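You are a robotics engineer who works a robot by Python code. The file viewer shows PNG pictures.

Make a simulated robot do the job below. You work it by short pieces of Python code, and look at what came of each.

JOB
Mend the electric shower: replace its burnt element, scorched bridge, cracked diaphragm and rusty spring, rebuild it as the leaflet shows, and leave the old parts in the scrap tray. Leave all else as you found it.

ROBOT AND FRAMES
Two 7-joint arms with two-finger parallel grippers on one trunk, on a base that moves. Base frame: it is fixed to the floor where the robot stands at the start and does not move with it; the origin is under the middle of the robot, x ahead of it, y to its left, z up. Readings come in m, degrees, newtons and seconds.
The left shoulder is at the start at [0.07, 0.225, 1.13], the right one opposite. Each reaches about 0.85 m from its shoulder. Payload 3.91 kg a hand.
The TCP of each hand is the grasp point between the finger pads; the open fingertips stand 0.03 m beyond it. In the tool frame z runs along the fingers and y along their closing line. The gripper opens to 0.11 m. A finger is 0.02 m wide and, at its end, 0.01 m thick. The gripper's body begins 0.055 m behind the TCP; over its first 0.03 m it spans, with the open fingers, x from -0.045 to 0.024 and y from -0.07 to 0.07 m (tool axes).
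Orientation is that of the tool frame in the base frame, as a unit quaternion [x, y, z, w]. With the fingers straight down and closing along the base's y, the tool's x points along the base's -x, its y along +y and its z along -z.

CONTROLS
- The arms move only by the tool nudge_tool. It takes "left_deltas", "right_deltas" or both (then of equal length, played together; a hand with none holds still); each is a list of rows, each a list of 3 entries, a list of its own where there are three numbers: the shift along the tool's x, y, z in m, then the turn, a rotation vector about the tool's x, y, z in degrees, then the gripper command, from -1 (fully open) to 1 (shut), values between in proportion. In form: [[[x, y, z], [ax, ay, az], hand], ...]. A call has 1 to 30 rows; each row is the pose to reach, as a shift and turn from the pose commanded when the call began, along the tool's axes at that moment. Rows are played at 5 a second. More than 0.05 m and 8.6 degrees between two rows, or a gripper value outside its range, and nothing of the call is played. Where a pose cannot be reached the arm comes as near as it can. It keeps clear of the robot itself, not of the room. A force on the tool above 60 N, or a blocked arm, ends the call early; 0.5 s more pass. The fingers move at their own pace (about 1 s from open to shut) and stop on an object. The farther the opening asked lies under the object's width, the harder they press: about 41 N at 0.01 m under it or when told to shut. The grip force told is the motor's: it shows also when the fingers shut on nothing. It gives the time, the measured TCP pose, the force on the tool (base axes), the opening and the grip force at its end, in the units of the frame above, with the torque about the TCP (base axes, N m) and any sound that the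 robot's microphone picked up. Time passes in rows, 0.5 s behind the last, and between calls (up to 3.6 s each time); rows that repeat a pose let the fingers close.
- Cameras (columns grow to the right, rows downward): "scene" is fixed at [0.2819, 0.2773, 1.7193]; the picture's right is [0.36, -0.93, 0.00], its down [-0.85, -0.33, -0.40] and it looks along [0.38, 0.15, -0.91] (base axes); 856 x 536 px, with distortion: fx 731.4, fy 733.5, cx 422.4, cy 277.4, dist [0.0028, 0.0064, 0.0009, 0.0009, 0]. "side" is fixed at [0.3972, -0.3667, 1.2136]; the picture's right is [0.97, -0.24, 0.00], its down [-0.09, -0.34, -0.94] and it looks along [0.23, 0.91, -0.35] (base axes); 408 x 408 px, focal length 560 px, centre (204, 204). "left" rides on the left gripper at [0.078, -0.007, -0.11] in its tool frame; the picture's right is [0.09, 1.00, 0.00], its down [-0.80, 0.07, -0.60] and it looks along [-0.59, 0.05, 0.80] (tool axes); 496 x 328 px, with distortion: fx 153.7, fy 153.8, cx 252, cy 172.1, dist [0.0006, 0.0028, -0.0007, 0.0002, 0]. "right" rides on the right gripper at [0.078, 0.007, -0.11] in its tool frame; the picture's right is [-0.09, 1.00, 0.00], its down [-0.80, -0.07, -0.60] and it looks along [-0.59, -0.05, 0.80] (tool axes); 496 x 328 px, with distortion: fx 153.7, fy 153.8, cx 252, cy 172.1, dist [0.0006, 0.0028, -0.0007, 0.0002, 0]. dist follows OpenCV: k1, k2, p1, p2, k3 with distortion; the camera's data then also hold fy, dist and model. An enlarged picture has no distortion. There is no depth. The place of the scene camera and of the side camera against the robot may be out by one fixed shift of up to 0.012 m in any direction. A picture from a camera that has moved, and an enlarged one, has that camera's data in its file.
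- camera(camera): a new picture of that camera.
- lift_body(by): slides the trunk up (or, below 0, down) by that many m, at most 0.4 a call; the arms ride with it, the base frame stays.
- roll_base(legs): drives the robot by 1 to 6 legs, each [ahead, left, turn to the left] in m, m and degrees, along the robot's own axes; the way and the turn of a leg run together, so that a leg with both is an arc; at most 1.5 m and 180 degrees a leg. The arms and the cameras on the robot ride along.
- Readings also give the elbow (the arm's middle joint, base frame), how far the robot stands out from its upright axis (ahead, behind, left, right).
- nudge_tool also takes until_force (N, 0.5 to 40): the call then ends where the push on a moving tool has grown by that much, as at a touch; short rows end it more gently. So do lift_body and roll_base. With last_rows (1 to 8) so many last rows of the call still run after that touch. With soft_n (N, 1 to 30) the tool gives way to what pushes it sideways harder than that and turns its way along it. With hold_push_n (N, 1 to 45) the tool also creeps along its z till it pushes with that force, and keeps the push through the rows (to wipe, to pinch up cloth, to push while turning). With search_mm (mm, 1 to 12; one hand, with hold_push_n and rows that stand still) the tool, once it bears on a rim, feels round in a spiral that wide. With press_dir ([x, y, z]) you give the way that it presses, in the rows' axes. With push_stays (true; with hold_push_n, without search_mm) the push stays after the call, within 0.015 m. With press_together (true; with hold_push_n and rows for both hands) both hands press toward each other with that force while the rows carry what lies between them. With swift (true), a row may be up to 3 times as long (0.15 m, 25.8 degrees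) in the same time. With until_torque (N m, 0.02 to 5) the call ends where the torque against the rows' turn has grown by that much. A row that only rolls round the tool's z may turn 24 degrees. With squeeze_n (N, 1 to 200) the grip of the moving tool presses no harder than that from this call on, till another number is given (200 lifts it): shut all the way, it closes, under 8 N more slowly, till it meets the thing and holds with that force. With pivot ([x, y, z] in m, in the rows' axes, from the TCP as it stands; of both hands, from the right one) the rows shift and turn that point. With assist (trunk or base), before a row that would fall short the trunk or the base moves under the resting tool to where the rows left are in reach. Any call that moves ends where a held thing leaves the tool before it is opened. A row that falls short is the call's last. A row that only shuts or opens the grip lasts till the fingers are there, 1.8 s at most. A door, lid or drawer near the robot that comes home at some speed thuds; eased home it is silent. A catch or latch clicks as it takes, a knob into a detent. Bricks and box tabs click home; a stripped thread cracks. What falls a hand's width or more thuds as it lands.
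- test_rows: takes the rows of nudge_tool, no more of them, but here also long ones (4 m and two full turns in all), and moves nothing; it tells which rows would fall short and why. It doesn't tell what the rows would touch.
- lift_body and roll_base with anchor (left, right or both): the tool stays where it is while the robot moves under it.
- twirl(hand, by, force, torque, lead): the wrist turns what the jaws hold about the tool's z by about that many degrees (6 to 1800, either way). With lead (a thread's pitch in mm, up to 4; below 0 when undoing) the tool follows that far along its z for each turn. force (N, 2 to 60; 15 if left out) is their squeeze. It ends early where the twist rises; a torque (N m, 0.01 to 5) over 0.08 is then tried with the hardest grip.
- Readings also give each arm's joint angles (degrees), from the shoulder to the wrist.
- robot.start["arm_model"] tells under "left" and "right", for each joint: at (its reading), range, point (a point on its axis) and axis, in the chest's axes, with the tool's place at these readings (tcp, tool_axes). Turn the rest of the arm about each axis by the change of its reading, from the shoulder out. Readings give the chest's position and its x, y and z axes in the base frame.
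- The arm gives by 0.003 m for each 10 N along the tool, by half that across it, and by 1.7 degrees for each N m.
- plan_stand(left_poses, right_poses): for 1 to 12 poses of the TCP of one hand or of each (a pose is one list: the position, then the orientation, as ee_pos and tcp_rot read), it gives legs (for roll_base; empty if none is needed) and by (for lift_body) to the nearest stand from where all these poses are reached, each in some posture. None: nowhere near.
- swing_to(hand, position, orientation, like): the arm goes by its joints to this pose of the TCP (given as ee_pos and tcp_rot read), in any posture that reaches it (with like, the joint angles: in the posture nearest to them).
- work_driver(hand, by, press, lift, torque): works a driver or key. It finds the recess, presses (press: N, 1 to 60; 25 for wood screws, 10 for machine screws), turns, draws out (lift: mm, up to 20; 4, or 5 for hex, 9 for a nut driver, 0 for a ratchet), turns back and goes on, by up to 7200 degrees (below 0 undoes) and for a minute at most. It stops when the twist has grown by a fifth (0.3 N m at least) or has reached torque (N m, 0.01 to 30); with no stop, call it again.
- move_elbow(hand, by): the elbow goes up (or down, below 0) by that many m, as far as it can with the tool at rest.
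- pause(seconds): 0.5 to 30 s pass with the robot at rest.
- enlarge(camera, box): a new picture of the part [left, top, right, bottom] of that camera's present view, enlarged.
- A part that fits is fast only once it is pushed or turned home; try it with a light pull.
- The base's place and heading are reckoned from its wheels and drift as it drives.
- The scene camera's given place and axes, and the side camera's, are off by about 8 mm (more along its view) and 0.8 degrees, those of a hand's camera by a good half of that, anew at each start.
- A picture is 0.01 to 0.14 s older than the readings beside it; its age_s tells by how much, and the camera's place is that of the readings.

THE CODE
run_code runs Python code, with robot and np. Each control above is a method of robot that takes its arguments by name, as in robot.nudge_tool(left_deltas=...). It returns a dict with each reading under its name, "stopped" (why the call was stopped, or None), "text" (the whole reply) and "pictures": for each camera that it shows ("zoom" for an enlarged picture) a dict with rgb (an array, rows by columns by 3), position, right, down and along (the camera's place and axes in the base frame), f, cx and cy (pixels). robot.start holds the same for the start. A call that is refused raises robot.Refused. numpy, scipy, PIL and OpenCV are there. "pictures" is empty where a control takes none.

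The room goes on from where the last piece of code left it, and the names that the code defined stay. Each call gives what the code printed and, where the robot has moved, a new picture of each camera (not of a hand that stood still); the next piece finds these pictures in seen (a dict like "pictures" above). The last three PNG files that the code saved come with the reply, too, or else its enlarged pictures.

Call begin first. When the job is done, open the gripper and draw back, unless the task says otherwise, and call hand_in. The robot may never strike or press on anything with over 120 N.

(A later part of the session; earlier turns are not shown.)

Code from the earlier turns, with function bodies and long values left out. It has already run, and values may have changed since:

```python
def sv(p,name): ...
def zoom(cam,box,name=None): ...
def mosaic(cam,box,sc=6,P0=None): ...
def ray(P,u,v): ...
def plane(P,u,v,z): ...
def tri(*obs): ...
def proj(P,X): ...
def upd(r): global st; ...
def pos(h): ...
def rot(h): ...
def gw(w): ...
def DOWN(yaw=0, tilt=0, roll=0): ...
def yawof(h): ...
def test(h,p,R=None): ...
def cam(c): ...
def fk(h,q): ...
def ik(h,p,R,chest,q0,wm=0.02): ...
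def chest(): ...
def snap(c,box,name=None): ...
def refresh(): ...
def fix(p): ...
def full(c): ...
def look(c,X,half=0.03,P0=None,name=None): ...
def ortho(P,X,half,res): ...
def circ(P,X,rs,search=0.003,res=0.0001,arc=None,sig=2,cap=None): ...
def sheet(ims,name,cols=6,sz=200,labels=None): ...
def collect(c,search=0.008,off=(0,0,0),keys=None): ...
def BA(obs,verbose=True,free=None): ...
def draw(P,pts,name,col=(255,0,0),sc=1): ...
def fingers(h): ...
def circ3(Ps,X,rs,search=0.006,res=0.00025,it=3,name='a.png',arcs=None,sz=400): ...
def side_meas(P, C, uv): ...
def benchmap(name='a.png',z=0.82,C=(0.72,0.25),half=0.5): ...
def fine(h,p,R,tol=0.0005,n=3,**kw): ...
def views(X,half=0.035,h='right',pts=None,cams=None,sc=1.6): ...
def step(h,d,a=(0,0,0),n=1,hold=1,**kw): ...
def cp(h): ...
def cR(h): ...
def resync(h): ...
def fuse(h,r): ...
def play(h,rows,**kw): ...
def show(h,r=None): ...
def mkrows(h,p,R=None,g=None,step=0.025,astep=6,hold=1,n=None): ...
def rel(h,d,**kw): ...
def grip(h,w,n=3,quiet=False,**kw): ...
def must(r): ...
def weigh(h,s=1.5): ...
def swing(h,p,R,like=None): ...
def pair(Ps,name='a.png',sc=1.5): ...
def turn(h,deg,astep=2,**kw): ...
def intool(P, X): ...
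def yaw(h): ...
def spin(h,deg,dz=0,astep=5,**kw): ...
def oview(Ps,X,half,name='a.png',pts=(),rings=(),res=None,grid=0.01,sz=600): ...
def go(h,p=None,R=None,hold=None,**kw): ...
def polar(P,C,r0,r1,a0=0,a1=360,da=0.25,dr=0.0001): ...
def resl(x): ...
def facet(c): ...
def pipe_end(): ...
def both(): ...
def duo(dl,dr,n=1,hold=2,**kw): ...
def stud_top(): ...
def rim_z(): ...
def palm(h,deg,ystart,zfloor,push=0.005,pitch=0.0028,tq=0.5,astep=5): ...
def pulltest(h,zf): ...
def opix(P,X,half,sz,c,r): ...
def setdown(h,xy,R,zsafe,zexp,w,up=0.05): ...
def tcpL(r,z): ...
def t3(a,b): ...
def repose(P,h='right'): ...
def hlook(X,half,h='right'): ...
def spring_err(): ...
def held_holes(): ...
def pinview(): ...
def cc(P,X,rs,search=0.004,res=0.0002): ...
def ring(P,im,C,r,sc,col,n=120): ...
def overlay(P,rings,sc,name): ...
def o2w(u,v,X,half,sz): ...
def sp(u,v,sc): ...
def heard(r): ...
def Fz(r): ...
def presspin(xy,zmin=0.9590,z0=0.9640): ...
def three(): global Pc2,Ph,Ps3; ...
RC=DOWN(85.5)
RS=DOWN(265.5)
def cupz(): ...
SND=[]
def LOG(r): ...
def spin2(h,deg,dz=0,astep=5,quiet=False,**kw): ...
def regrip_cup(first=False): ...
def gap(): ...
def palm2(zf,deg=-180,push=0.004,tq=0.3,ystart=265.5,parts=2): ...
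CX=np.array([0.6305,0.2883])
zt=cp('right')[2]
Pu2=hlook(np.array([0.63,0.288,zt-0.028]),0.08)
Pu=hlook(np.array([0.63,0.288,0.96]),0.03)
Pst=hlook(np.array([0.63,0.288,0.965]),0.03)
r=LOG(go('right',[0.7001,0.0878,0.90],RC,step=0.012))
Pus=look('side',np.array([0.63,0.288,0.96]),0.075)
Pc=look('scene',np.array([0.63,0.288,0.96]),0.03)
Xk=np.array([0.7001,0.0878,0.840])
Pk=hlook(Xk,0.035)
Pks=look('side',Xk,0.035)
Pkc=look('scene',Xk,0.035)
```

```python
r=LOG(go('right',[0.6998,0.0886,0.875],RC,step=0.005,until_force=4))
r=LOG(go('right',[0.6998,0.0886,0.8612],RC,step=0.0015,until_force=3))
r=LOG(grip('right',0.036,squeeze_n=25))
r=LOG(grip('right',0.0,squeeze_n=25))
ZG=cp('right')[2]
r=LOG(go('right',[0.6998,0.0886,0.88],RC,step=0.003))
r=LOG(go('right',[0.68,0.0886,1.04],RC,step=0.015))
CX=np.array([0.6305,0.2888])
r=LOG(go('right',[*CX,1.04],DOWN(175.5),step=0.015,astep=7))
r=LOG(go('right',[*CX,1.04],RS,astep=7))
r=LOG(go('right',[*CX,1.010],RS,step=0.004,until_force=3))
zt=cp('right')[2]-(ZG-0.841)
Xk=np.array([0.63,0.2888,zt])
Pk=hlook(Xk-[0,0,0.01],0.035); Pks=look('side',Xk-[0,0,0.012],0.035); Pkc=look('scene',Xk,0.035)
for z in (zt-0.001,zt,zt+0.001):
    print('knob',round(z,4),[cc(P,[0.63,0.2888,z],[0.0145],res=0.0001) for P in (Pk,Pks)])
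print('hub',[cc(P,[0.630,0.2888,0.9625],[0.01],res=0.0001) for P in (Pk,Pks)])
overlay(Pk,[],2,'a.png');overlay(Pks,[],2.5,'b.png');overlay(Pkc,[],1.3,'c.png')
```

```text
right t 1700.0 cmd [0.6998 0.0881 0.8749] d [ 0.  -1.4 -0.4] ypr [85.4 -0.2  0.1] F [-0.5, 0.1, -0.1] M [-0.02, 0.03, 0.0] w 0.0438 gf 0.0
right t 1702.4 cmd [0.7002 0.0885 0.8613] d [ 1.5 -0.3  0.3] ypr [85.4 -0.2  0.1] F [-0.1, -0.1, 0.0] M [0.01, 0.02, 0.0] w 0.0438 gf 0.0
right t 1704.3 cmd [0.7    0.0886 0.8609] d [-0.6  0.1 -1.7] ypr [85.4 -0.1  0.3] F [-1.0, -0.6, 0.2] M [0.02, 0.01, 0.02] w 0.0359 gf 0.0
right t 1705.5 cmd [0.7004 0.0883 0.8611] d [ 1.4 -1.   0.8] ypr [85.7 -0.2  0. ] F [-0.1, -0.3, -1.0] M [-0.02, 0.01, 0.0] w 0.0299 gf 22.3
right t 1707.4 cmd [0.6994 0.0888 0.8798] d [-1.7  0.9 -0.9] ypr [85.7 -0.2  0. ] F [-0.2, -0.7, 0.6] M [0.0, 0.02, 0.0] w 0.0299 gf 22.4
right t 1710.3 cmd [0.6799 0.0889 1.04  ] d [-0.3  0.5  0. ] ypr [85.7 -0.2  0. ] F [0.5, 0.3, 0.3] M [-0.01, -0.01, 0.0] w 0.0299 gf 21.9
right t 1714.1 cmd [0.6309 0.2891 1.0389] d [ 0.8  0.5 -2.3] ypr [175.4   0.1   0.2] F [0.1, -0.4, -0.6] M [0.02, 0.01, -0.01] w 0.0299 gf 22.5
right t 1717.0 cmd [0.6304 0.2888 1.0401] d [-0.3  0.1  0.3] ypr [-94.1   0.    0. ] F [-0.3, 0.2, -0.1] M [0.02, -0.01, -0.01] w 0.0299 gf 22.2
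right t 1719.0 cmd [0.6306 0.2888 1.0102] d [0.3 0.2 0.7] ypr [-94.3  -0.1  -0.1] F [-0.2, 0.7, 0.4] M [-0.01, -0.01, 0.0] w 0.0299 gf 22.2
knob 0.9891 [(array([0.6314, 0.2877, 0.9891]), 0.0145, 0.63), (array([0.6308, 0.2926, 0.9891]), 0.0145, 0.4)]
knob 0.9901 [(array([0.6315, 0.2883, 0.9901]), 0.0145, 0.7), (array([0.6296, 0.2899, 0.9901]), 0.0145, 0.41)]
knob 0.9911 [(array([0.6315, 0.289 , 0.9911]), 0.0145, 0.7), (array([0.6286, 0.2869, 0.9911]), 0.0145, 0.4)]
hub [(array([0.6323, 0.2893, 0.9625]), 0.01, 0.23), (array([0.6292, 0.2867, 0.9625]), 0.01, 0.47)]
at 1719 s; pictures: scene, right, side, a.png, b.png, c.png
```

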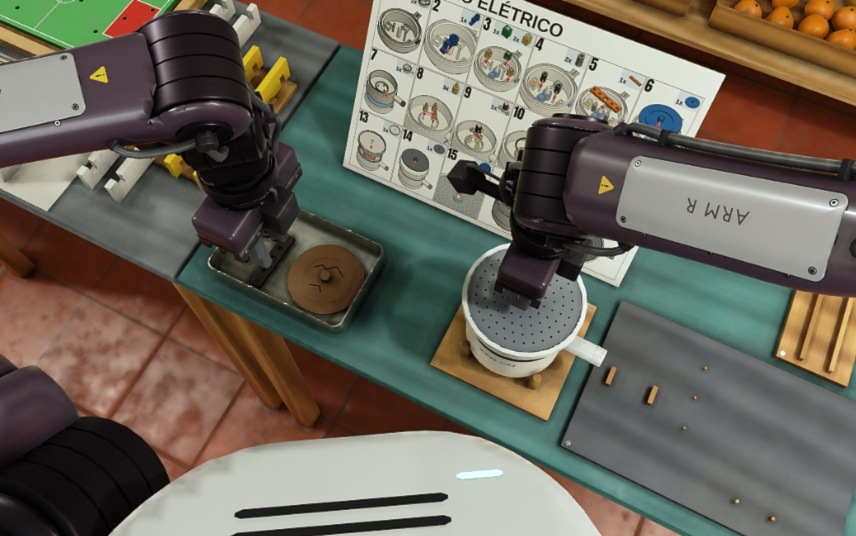

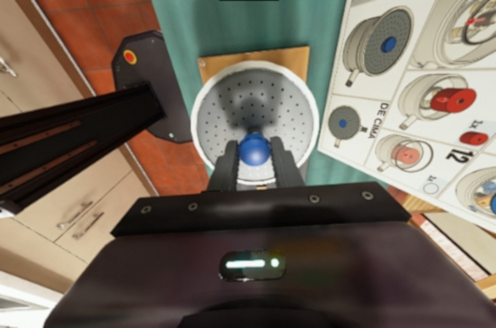

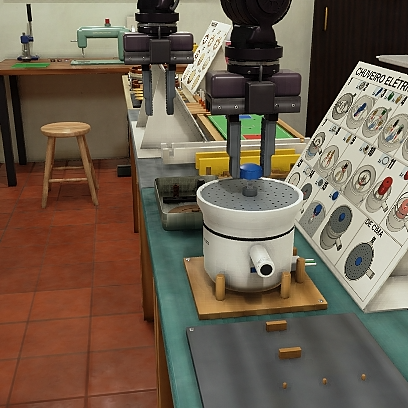

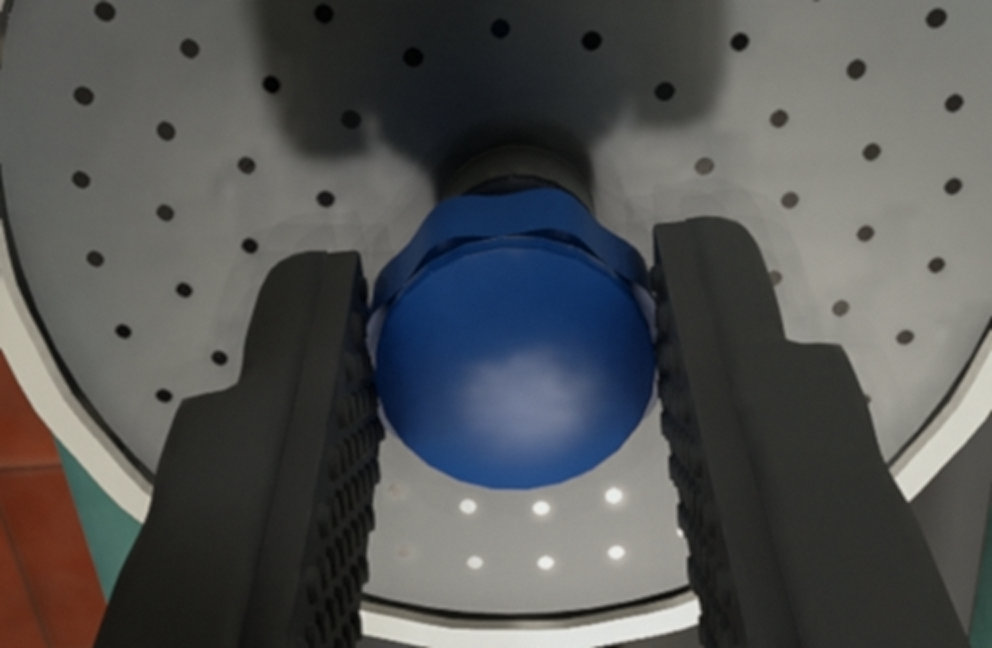

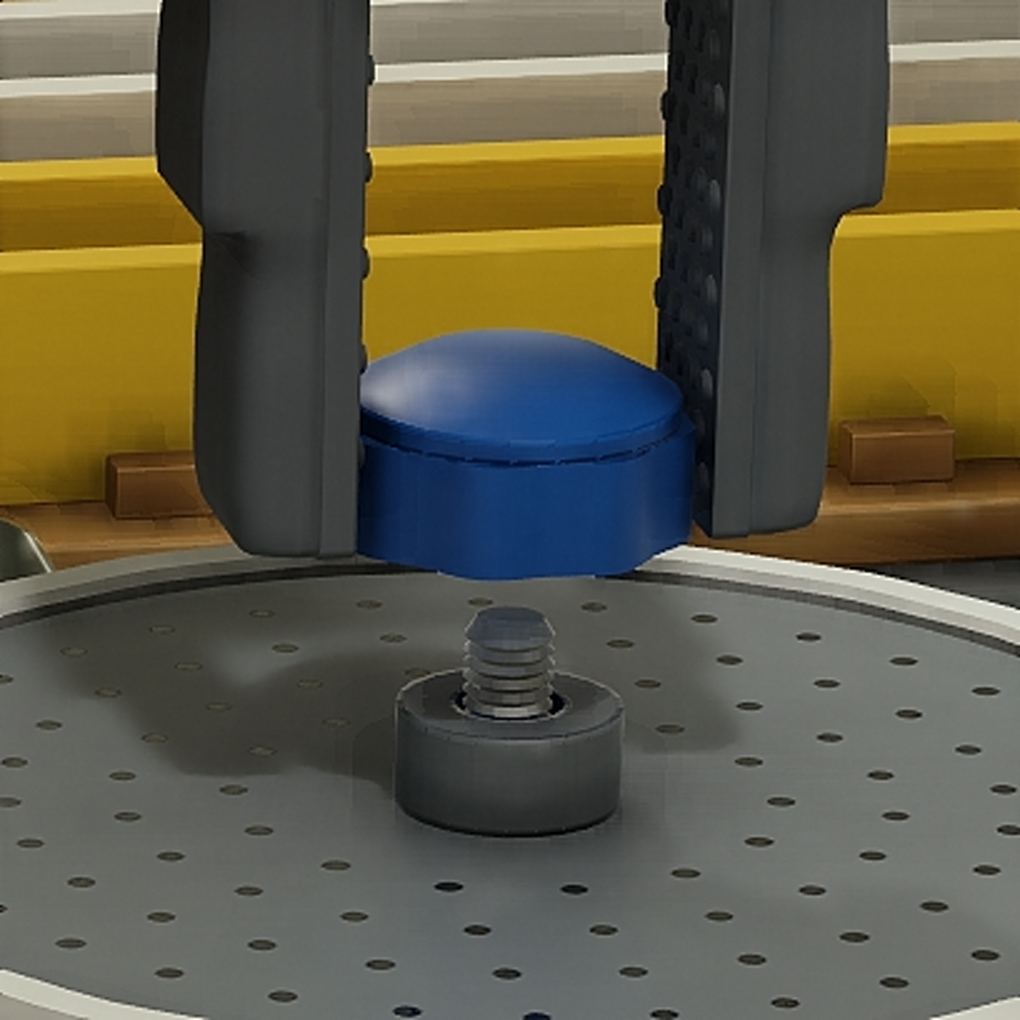

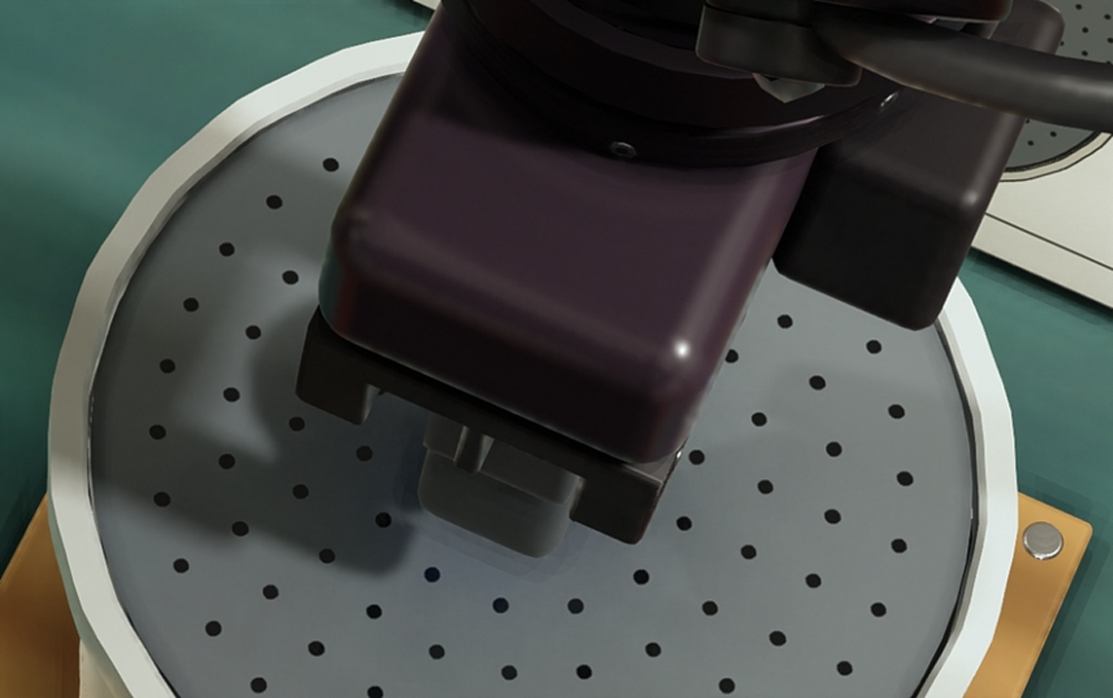

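```python
CX=np.array([0.6302,0.2887])
r=LOG(go('right',[*CX,1.004],RS,step=0.0015,until_force=3))
r=LOG(go('right',[*CX,0.996],RS,step=0.0005,until_force=3))
print(weigh('right',1))
Pks=look('side',np.array([0.63,0.2888,0.972]),0.035);overlay(Pks,[],2.5,'b.png')
```

```text
right t 1720.4 cmd [0.6302 0.2887 1.0038] d [ 0.1 -0.2 -0.6] ypr [-94.3  -0.1  -0.1] F [0.1, 0.2, -0.6] M [0.01, -0.02, -0.03] w 0.0299 gf 22.0
right t 1723.3 cmd [0.6302 0.2887 0.9992] d [0.2 0.6 0. ] ypr [-94.3   0.    0. ] F [1.6, 1.0, 0.4] M [0.0, -0.08, -0.04] w 0.0299 gf 22.5
   > stopped in row 12 (right hand): the force on the tool changed by as much as was asked; the commanded pose now lies on the row's line, as far along as the tool got
right t 1724.3 cmd [0.6302 0.2887 0.9992] d [0.2 0.5 0. ] ypr [-94.3   0.    0. ] F [2.1, 0.4, 1.1] M [0.02, -0.08, 0.0] w 0.0299 gf 22.1
[2.1 0.4 1.1]
at 1724 s; pictures: scene, right, side, b.png
```

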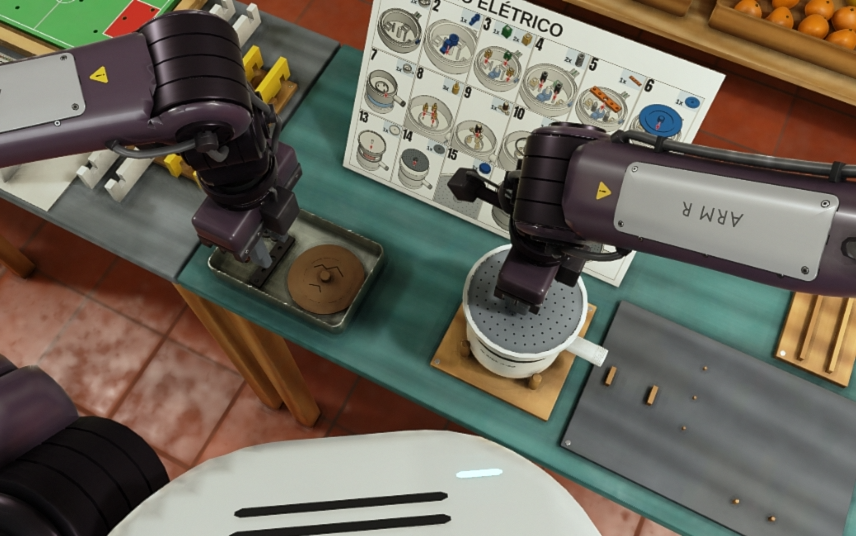

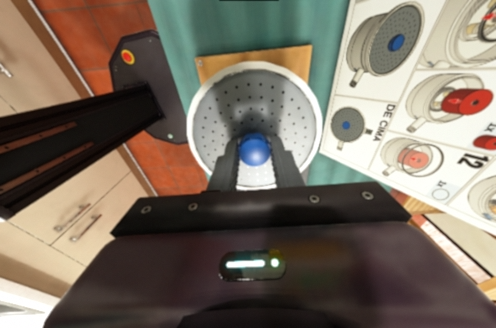

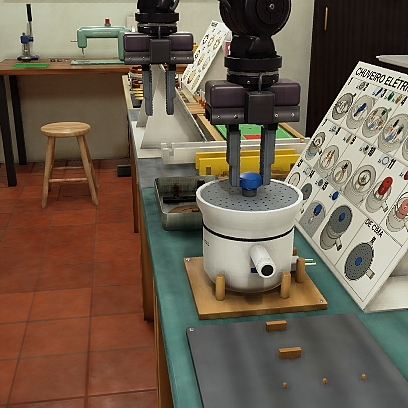

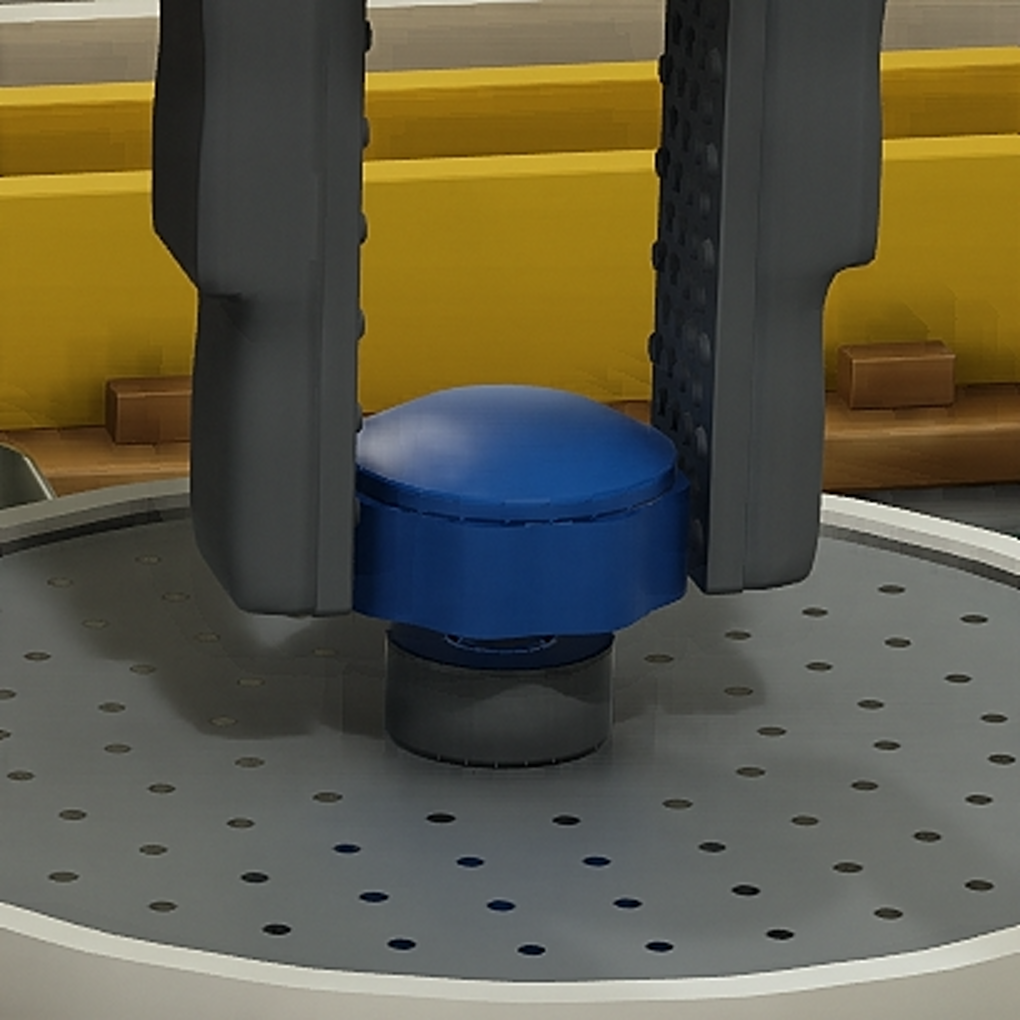

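```python
def knobv():
    P=look('side',np.array([0.63,0.2888,0.972]),0.035)
    a=P['rgb'].astype(float)
    blue=(a[...,2]-a[...,0]>25)&(a[...,2]-a[...,1]>10)
    cols=slice(192,214)
    vs=[np.argmax(blue[140:,c])+140 for c in range(192,214)]
    # hub's lower edge: darkest row near it
    g=a[285:325,195:208].mean((1,2))
    return float(np.mean(vs)), int(np.argmin(g))+285, P
def mz(s=1.5):
    r=LOG(robot.pause(seconds=s)); return r['right_moment'][2], r['right_force']
def regrip_knob(w=0.042,sq=25,push=0.0012):
    zc=cp('right')[2]
    LOG(go('right',[*CX,zc+push],None,step=0.001,quiet=True))
    LOG(grip('right',w,quiet=True))
    spin2('right',265.5-yaw('right'),astep=8,quiet=True)
    LOG(go('right',[*CX,zc+push],RS,step=0.001,quiet=True))
    LOG(grip('right',0.0,squeeze_n=sq))
    LOG(go('right',[*CX,zc],RS,step=0.001,quiet=True))
print(knobv()[:2])
CX=np.array([0.6303,0.2885])
r=LOG(go('right',[*CX,0.9980],RS,step=0.0005))
for j in range(2): r=spin2('right',-90,dz=-0.00031,astep=5,until_torque=0.15)
print(knobv()[:2])
regrip_knob()
for j in range(2): r=spin2('right',-90,dz=-0.00031,astep=5,until_torque=0.15)
v,h,P=knobv(); print(v,h); overlay(P,[],2.5,'b.png')
```

```text
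(155.1818181818182, 306)
right t 1725.2 cmd [0.6303 0.2885 0.998 ] d [0.  0.8 1.2] ypr [-94.3  -0.1   0.1] F [1.8, 0.0, 3.1] M [0.01, -0.11, 0.06] w 0.0299 gf 22.7
right t 1729.3 cmd [0.6303 0.2885 0.9977] d [ 1.2 -1.5  0.7] ypr [175.2   0.1   0.2] F [2.6, -2.5, 5.2] M [-0.04, -0.02, 0.05] w 0.0299 gf 22.2
right t 1733.4 cmd [0.6303 0.2885 0.9974] d [ 0.  -1.2 -0.2] ypr [85.5 -0.  -0.2] F [2.3, -1.3, 4.5] M [0.07, 0.02, 0.04] w 0.0299 gf 22.1
(157.5909090909091, 305)
right t 1743.6 cmd [0.6306 0.2886 0.9988] d [1.  0.4 0.7] ypr [-94.5  -0.1   0.1] F [-1.0, -1.1, 0.5] M [0.02, -0.03, -0.01] w 0.0301 gf 22.2
right t 1748.2 cmd [0.6303 0.2885 0.9971] d [ 1.1 -0.1  0.9] ypr [175.5   0.1   0.2] F [1.7, -0.8, 2.3] M [-0.02, 0.0, 0.01] w 0.0301 gf 22.8
right t 1752.4 cmd [0.6303 0.2885 0.9968] d [ 0.  -1.1  0.9] ypr [85.7  0.1  0.1] F [0.9, -3.0, 6.8] M [-0.15, 0.0, 0.04] w 0.0301 gf 22.0
160.04545454545453 305
at 1752 s; pictures: scene, right, side, b.png
```

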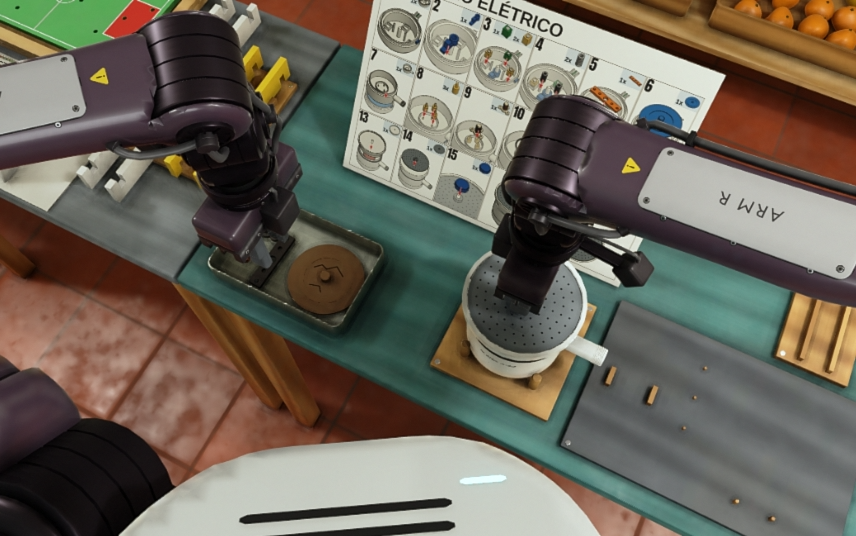

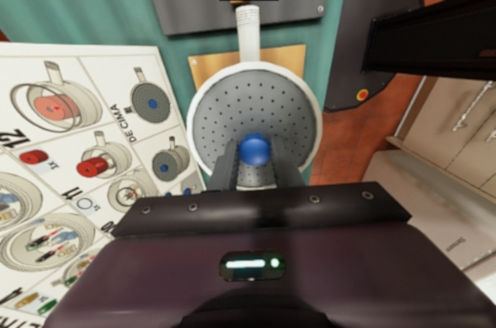

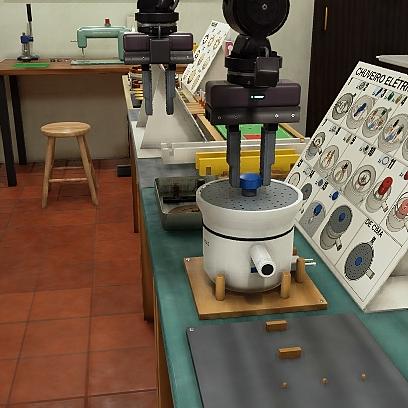

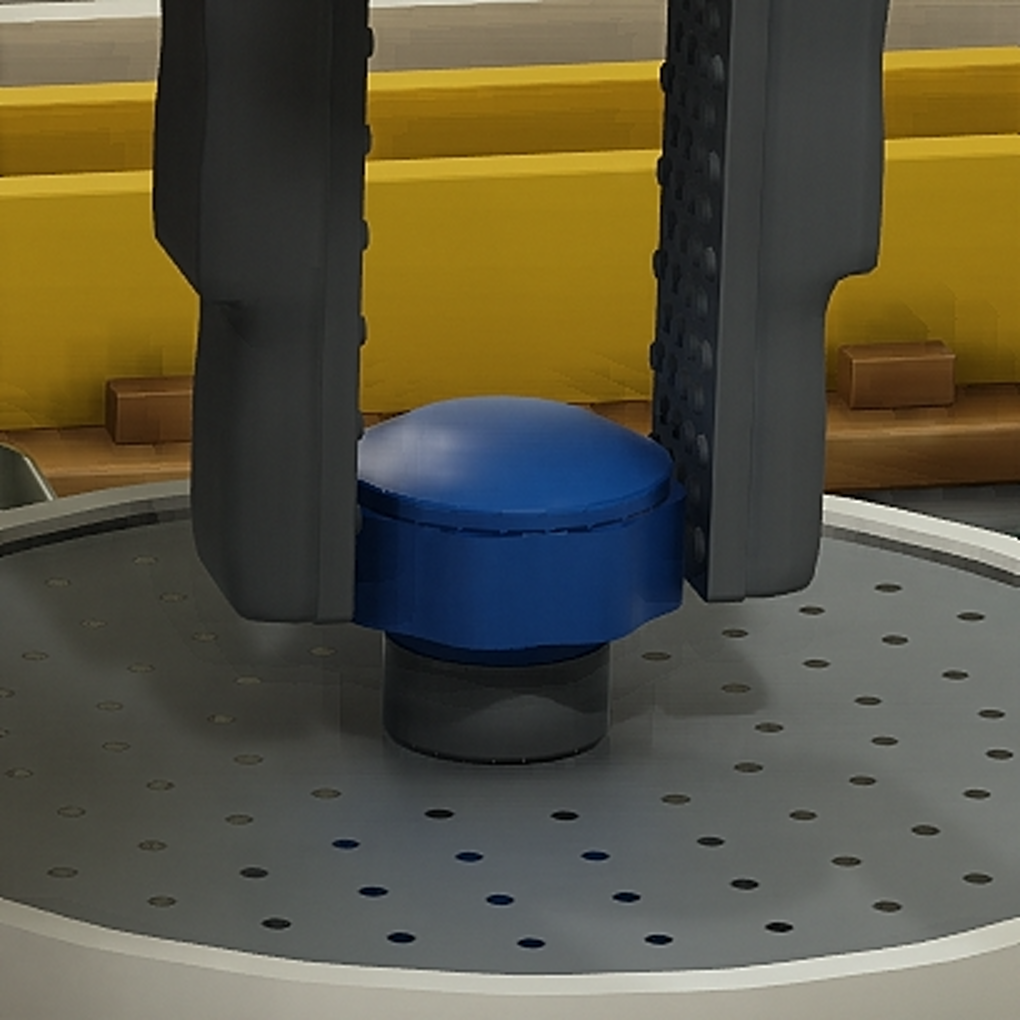

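```python
tot=360
CX=np.array([0.6301,0.2881])
for k in range(5):
    regrip_knob()
    for j in range(2):
        r=spin2('right',-90,dz=-0.00029,astep=5,until_torque=0.12)
        if r['stopped']: break
    tot+=265.5-yaw('right')
    print('total',tot,knobv()[:2])
    if r['stopped']: break
v,h,P=knobv(); overlay(P,[],2.5,'b.png')
```

```text
right t 1762.3 cmd [0.6296 0.288  0.998 ] d [ 0.2  0.5 -0.4] ypr [-94.3  -0.2   0.2] F [1.6, 1.1, 2.0] M [0.05, -0.03, 0.02] w 0.0299 gf 23.3
right t 1767.0 cmd [0.6301 0.2881 0.9965] d [ 0.7 -0.8  1.5] ypr [175.4  -0.   -0.1] F [2.3, -1.1, 3.9] M [0.01, 0.03, 0.0] w 0.0299 gf 22.2
right t 1771.3 cmd [0.6301 0.2881 0.9962] d [ 1.2 -1.   1.5] ypr [85.3  0.4 -0.1] F [-0.7, -2.2, 4.2] M [0.07, -0.01, 0.05] w 0.0299 gf 23.2
total 540.0 (162.0, 303)
right t 1781.4 cmd [0.6305 0.2884 0.9974] d [ 1.7  0.7 -0.6] ypr [-94.6   0.1  -0.3] F [-0.9, 0.8, 0.4] M [0.04, 0.01, 0.0] w 0.0299 gf 21.7
right t 1786.0 cmd [0.6301 0.2881 0.9959] d [ 0.9 -0.1  1.6] ypr [175.4   0.3  -0.1] F [2.9, -0.4, 5.3] M [0.06, -0.02, 0.04] w 0.0299 gf 21.5
right t 1790.0 cmd [0.6301 0.2881 0.9956] d [ 0.6 -1.5  2.1] ypr [85.4  0.2 -0.1] F [0.8, -3.5, 4.5] M [-0.08, -0.04, 0.02] w 0.0299 gf 21.8
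total 720.0 (167.0, 305)
right t 1800.2 cmd [0.6301 0.2881 0.9968] d [ 0.2 -0.3  0.4] ypr [-94.5   0.    0.3] F [1.0, 1.7, 1.9] M [0.06, -0.05, -0.01] w 0.03 gf 22.8
right t 1805.0 cmd [0.6301 0.2881 0.9953] d [ 0.2 -0.1  1.6] ypr [175.3   0.    0.2] F [0.2, -0.1, 5.3] M [0.06, -0.05, 0.02] w 0.03 gf 22.0
right t 1809.1 cmd [0.6301 0.2881 0.995 ] d [-0.5 -0.3  0.9] ypr [85.5  0.2 -0. ] F [0.3, -0.2, 5.8] M [-0.02, 0.15, 0.04] w 0.03 gf 21.6
total 900.0 (171.6818181818182, 306)
right t 1819.1 cmd [0.63   0.2878 0.9962] d [-0.2 -1.2 -0.5] ypr [-94.5   0.1   0.2] F [1.1, 0.9, -0.5] M [0.06, -0.1, -0.01] w 0.0296 gf 21.8
right t 1823.7 cmd [0.6301 0.2881 0.9947] d [-0.3 -1.3  0.4] ypr [175.5   0.    0.1] F [0.5, -0.2, 5.0] M [-0.28, -0.1, 0.04] w 0.0296 gf 21.5
right t 1827.7 cmd [0.63   0.2879 0.9945] d [-0.5 -1.   0.4] ypr [85.5  0.   0. ] F [0.5, -0.7, 1.7] M [-0.09, 0.19, 0.0] w 0.0296 gf 21.9
total 1079.9916285418233 (173.0, 305)
right t 1837.5 cmd [0.63   0.2882 0.9959] d [-0.1  0.4  0.8] ypr [-94.6   0.    0.2] F [1.6, -0.8, 2.4] M [0.0, -0.06, -0.03] w 0.0297 gf 23.0
right t 1842.2 cmd [0.6301 0.2881 0.9942] d [ 0.7 -0.4  2.4] ypr [175.2   0.1   0.1] F [2.3, -0.5, 4.7] M [0.0, -0.05, 0.03] w 0.0297 gf 22.5
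right t 1846.0 cmd [0.6301 0.2881 0.994 ] d [ 0.2 -0.8  2.3] ypr [85.4  0.2 -0. ] F [0.3, -1.9, 7.2] M [-0.02, 0.05, 0.04] w 0.0297 gf 22.7
total 1259.9916285418233 (175.22727272727272, 305)
at 1846 s; pictures: scene, side, b.png
```

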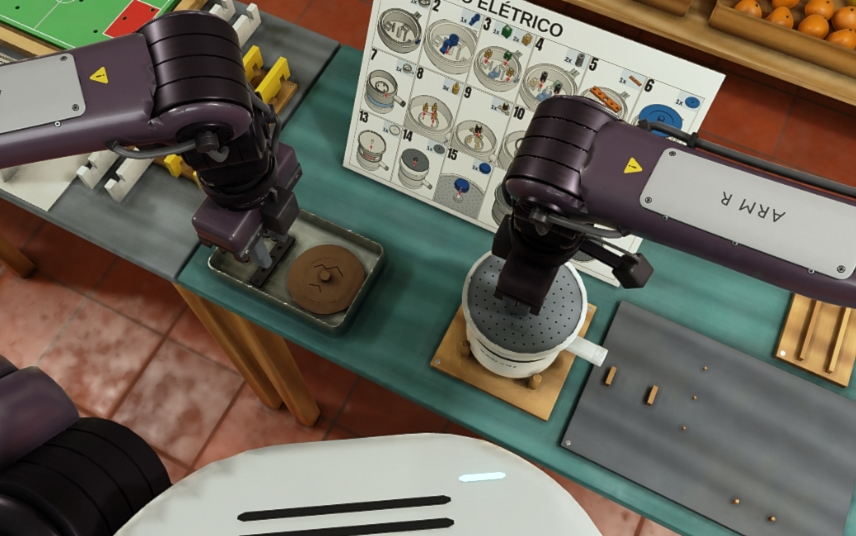

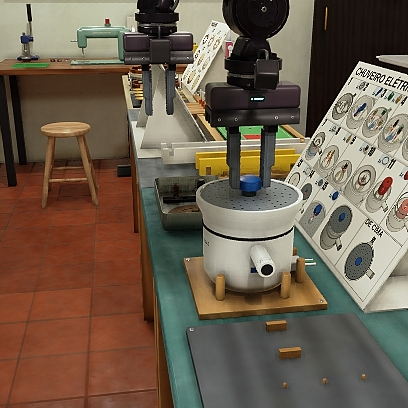

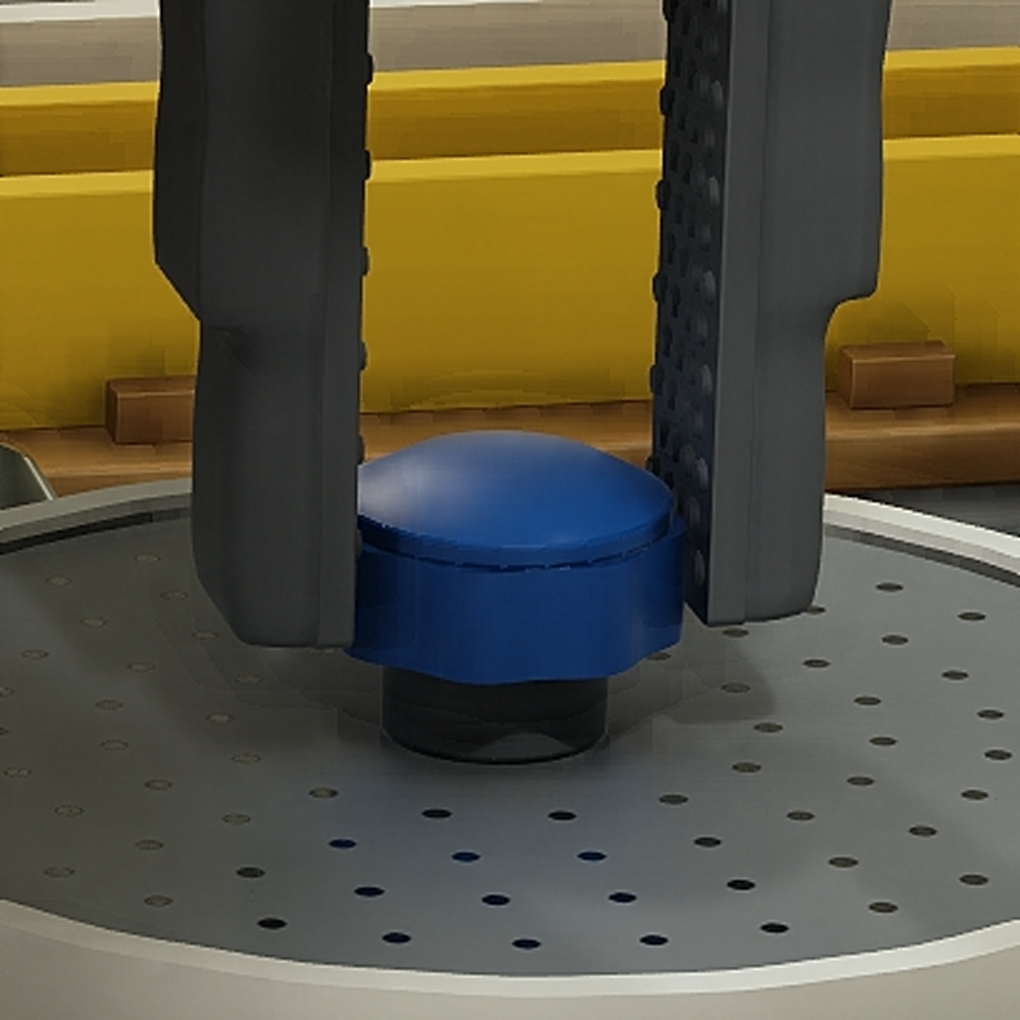

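```python
def mzavg(n=4):
    return float(np.mean([LOG(robot.pause(seconds=0.5))['right_moment'][2] for i in range(n)]))
zc=cp('right')[2]
LOG(go('right',[*CX,zc+0.0015],None,step=0.001,quiet=True))
LOG(grip('right',0.042,quiet=True))
spin2('right',265.5-yaw('right'),astep=8,quiet=True)
LOG(go('right',[*CX,0.9945],RS,step=0.001,quiet=True))
print('bias',mzavg(6))
LOG(grip('right',0.0,squeeze_n=25))
LOG(go('right',[*CX,0.9938],RS,step=0.001,quiet=True))
tot=1260
steps=[30,30,30,20,15,10,10,10,10,8,7]
for s in steps:
    r=spin2('right',-s,dz=-0.00125*s/360,astep=3,quiet=True)
    tot+=s; m=mzavg(); print(tot,round(m,3),r['right_force'],r['right_grip_width'])
    if m>0.085: break
v,h,P=knobv(); print(v,h); overlay(P,[],2.5,'b.png')
```

```text
bias -0.01
right t 1858.8 cmd [0.6299 0.2882 0.9944] d [-0.1  0.2  0. ] ypr [-94.8  -0.1   0.2] F [1.6, -1.1, -0.3] M [0.01, -0.06, 0.0] w 0.0297 gf 22.8
1290 0.028 [1.9, -2.1, 1.9] 0.0297
1320 0.003 [-0.7, -1.6, 2.7] 0.0297
1350 0.028 [3.1, -1.9, 2.0] 0.0297
1370 0.0 [1.0, -2.2, 2.0] 0.0297
1385 0.005 [1.7, -1.2, 1.9] 0.0297
1395 0.017 [2.2, -1.5, -0.5] 0.0297
1405 0.045 [2.7, -2.1, 2.3] 0.0297
1415 0.028 [2.3, -1.6, 1.9] 0.0297
1425 0.065 [1.7, -2.4, 4.0] 0.0297
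1433 0.065 [2.5, -1.1, 3.3] 0.0297
1440 0.062 [0.9, -2.2, 1.2] 0.0297
176.72727272727272 303
at 1898 s; pictures: scene, side, b.png
```

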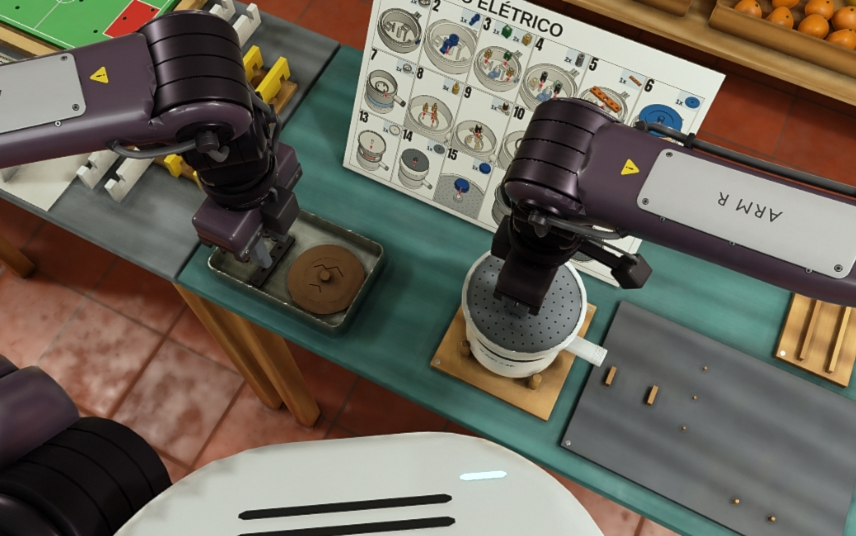

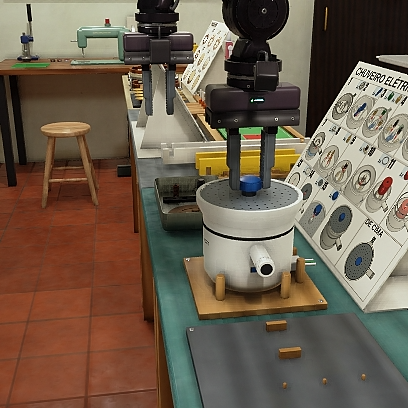

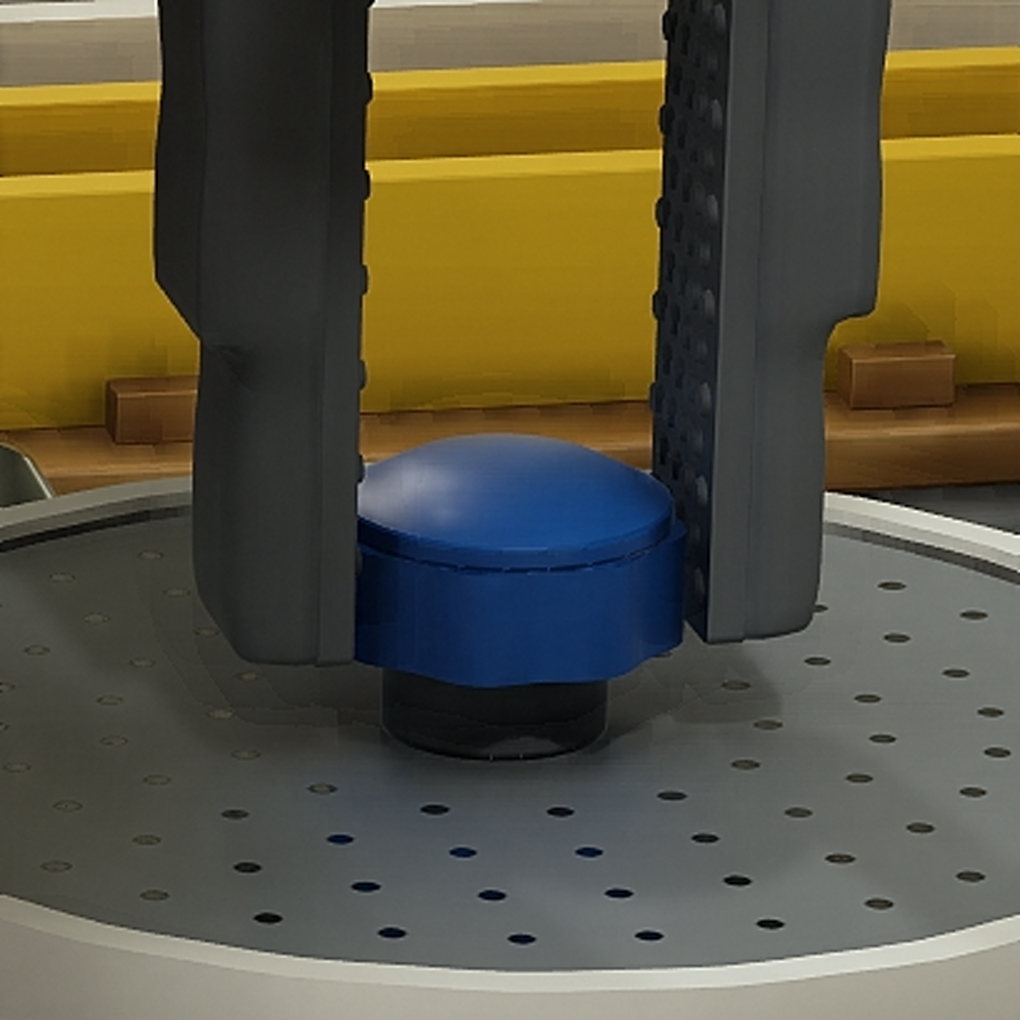

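```python
for s in [5]*10:
    r=spin2('right',-s,dz=0,astep=2.5,quiet=True)
    tot+=s; m=mzavg(6); print(tot,round(m,3),r['right_force'],r['right_grip_width'])
    if m>0.105: break
v,h,P=knobv(); print(v,h); overlay(P,[],2.5,'b.png')
```

```text
1445 0.055 [-0.3, -1.6, 2.9] 0.0297
1450 0.067 [0.9, -2.2, 2.8] 0.0297
1455 0.058 [0.8, -1.3, 3.0] 0.0297
1460 0.103 [2.9, 0.1, 2.7] 0.0297
1465 0.077 [1.8, -1.2, 1.6] 0.0297
1470 0.09 [0.6, -2.0, -0.8] 0.0297
1475 0.095 [0.2, -3.2, 1.3] 0.0297
1480 0.128 [-0.7, 0.3, 2.5] 0.0297
176.72727272727272 304
at 1929 s; pictures: scene, right, side, b.png
```

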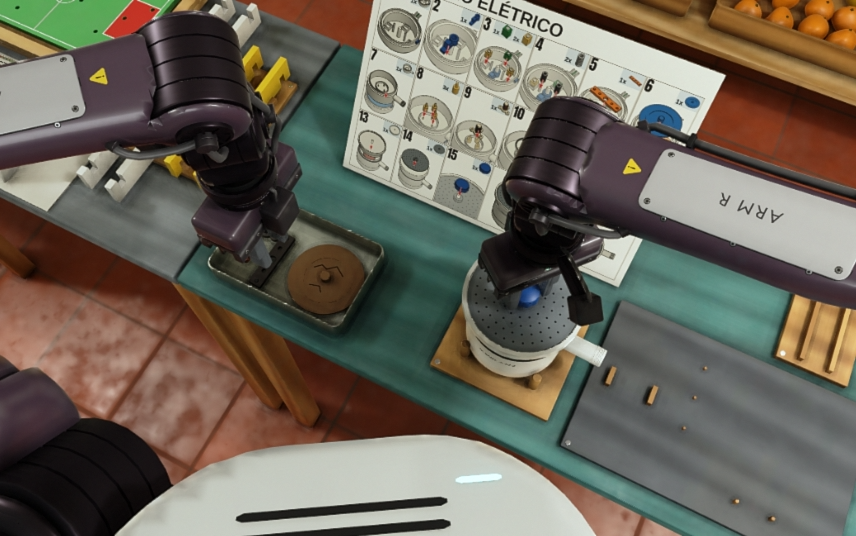

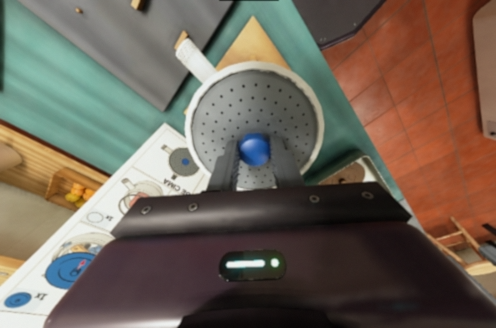

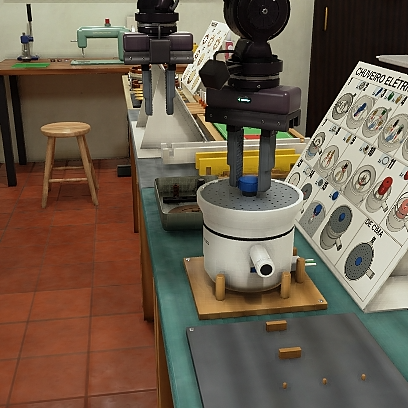

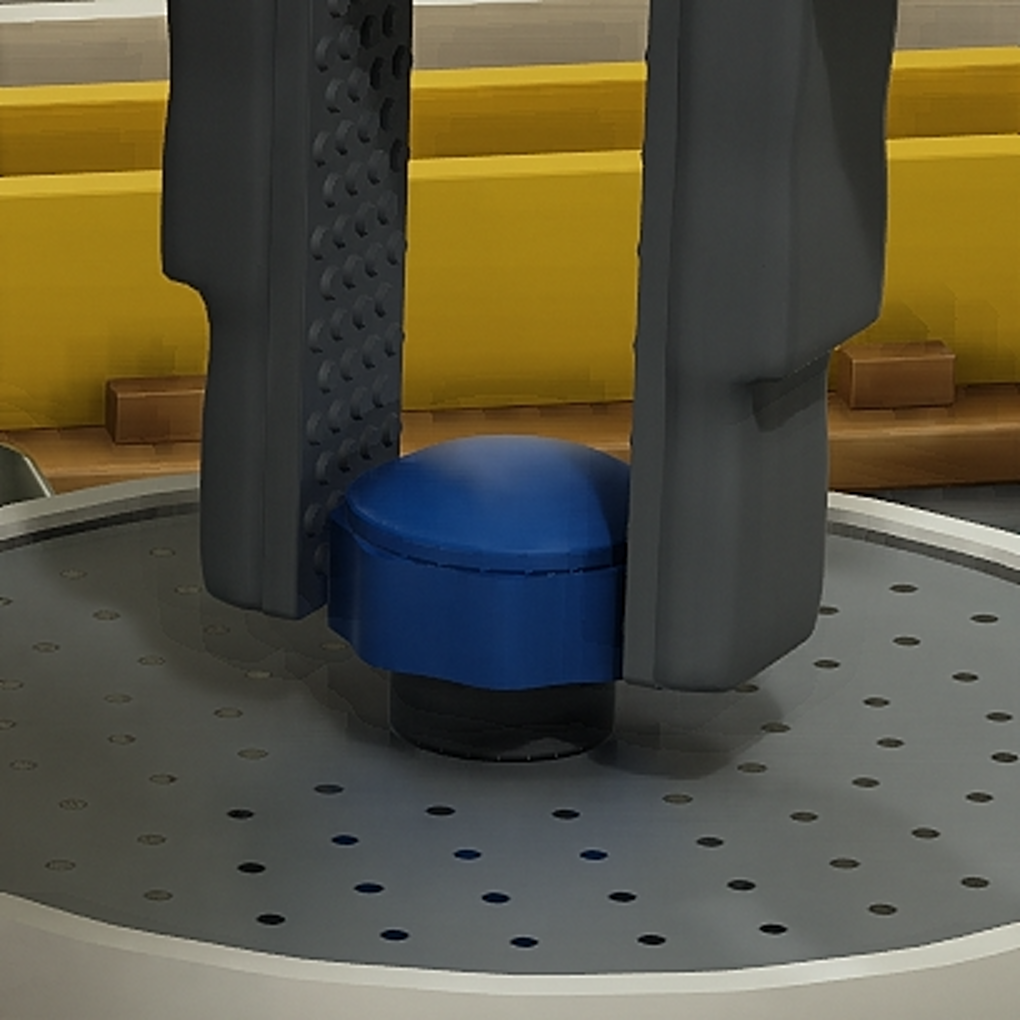

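```python
r=LOG(go('right',[*CX,0.9942],None,step=0.001))
r=LOG(grip('right',0.05))
r=LOG(go('right',[*CX,1.04],None,step=0.005))
r=LOG(go('right',[0.60,0.20,1.08],RC,step=0.02,w=0.11))
r=LOG(go('right',[0.52,-0.05,1.10],RC,step=0.025,w=0.11))
print(SND)
Pus=look('side',np.array([0.63,0.285,0.905]),0.105); Pc=look('scene',np.array([0.63,0.28,0.93]),0.11)
overlay(Pus,[],2.5,'a.png');overlay(Pc,[],1.4,'b.png')
Pt=look('scene',np.array([0.622,0.588,0.83]),0.11);overlay(Pt,[],1.4,'c.png')
for z in (0.955,0.956): print(cc(Pc,[0.630,0.288,z],np.arange(0.0635,0.066,0.0005)))
print(knobv()[:2])
```

```text
right t 1929.1 cmd [0.6301 0.2881 0.9942] d [ 0.4 -0.2  1. ] ypr [45.5  0.1  0. ] F [-0.8, -0.5, -0.2] M [0.02, -0.02, 0.09] w 0.0297 gf 23.0
right t 1930.3 cmd [0.6301 0.2881 0.9945] d [0.2 0.2 1.3] ypr [45.5  0.1  0. ] F [0.2, 0.5, -0.3] M [-0.01, -0.01, 0.01] w 0.05 gf 0.1
right t 1933.0 cmd [0.6301 0.2883 1.04  ] d [ 0.1  0.9 -0.2] ypr [45.5  0.1  0. ] F [0.8, 0.2, -0.7] M [0.02, -0.02, 0.02] w 0.05 gf 0.1
right t 1935.3 cmd [0.6003 0.1999 1.0797] d [ 0.6 -0.2 -0.5] ypr [85.2 -0.2  0.1] F [-0.8, 0.5, 0.5] M [0.02, -0.02, 0.0] w 0.11 gf 0.1
right t 1938.1 cmd [ 0.5259 -0.0263  1.096 ] d [0. 0. 0.] ypr [85.2  0.   0. ] F [0.0, -0.6, 0.6] M [-0.03, 0.01, -0.01] w 0.11 gf 0.1
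   > right hand out of reach, approached as far as the arm can: row 11 (row 11: joint 3, 5 at its end (1 is at the shoulder); short by 0.024 m and 0.0 degrees)
[]
(array([0.6294, 0.2882, 0.955 ]), 0.0645, 1.14)
(array([0.629 , 0.2882, 0.956 ]), 0.0645, 1.19)
(176.0, 304)
at 1938 s; pictures: scene, right, side, a.png, b.png, c.png
```

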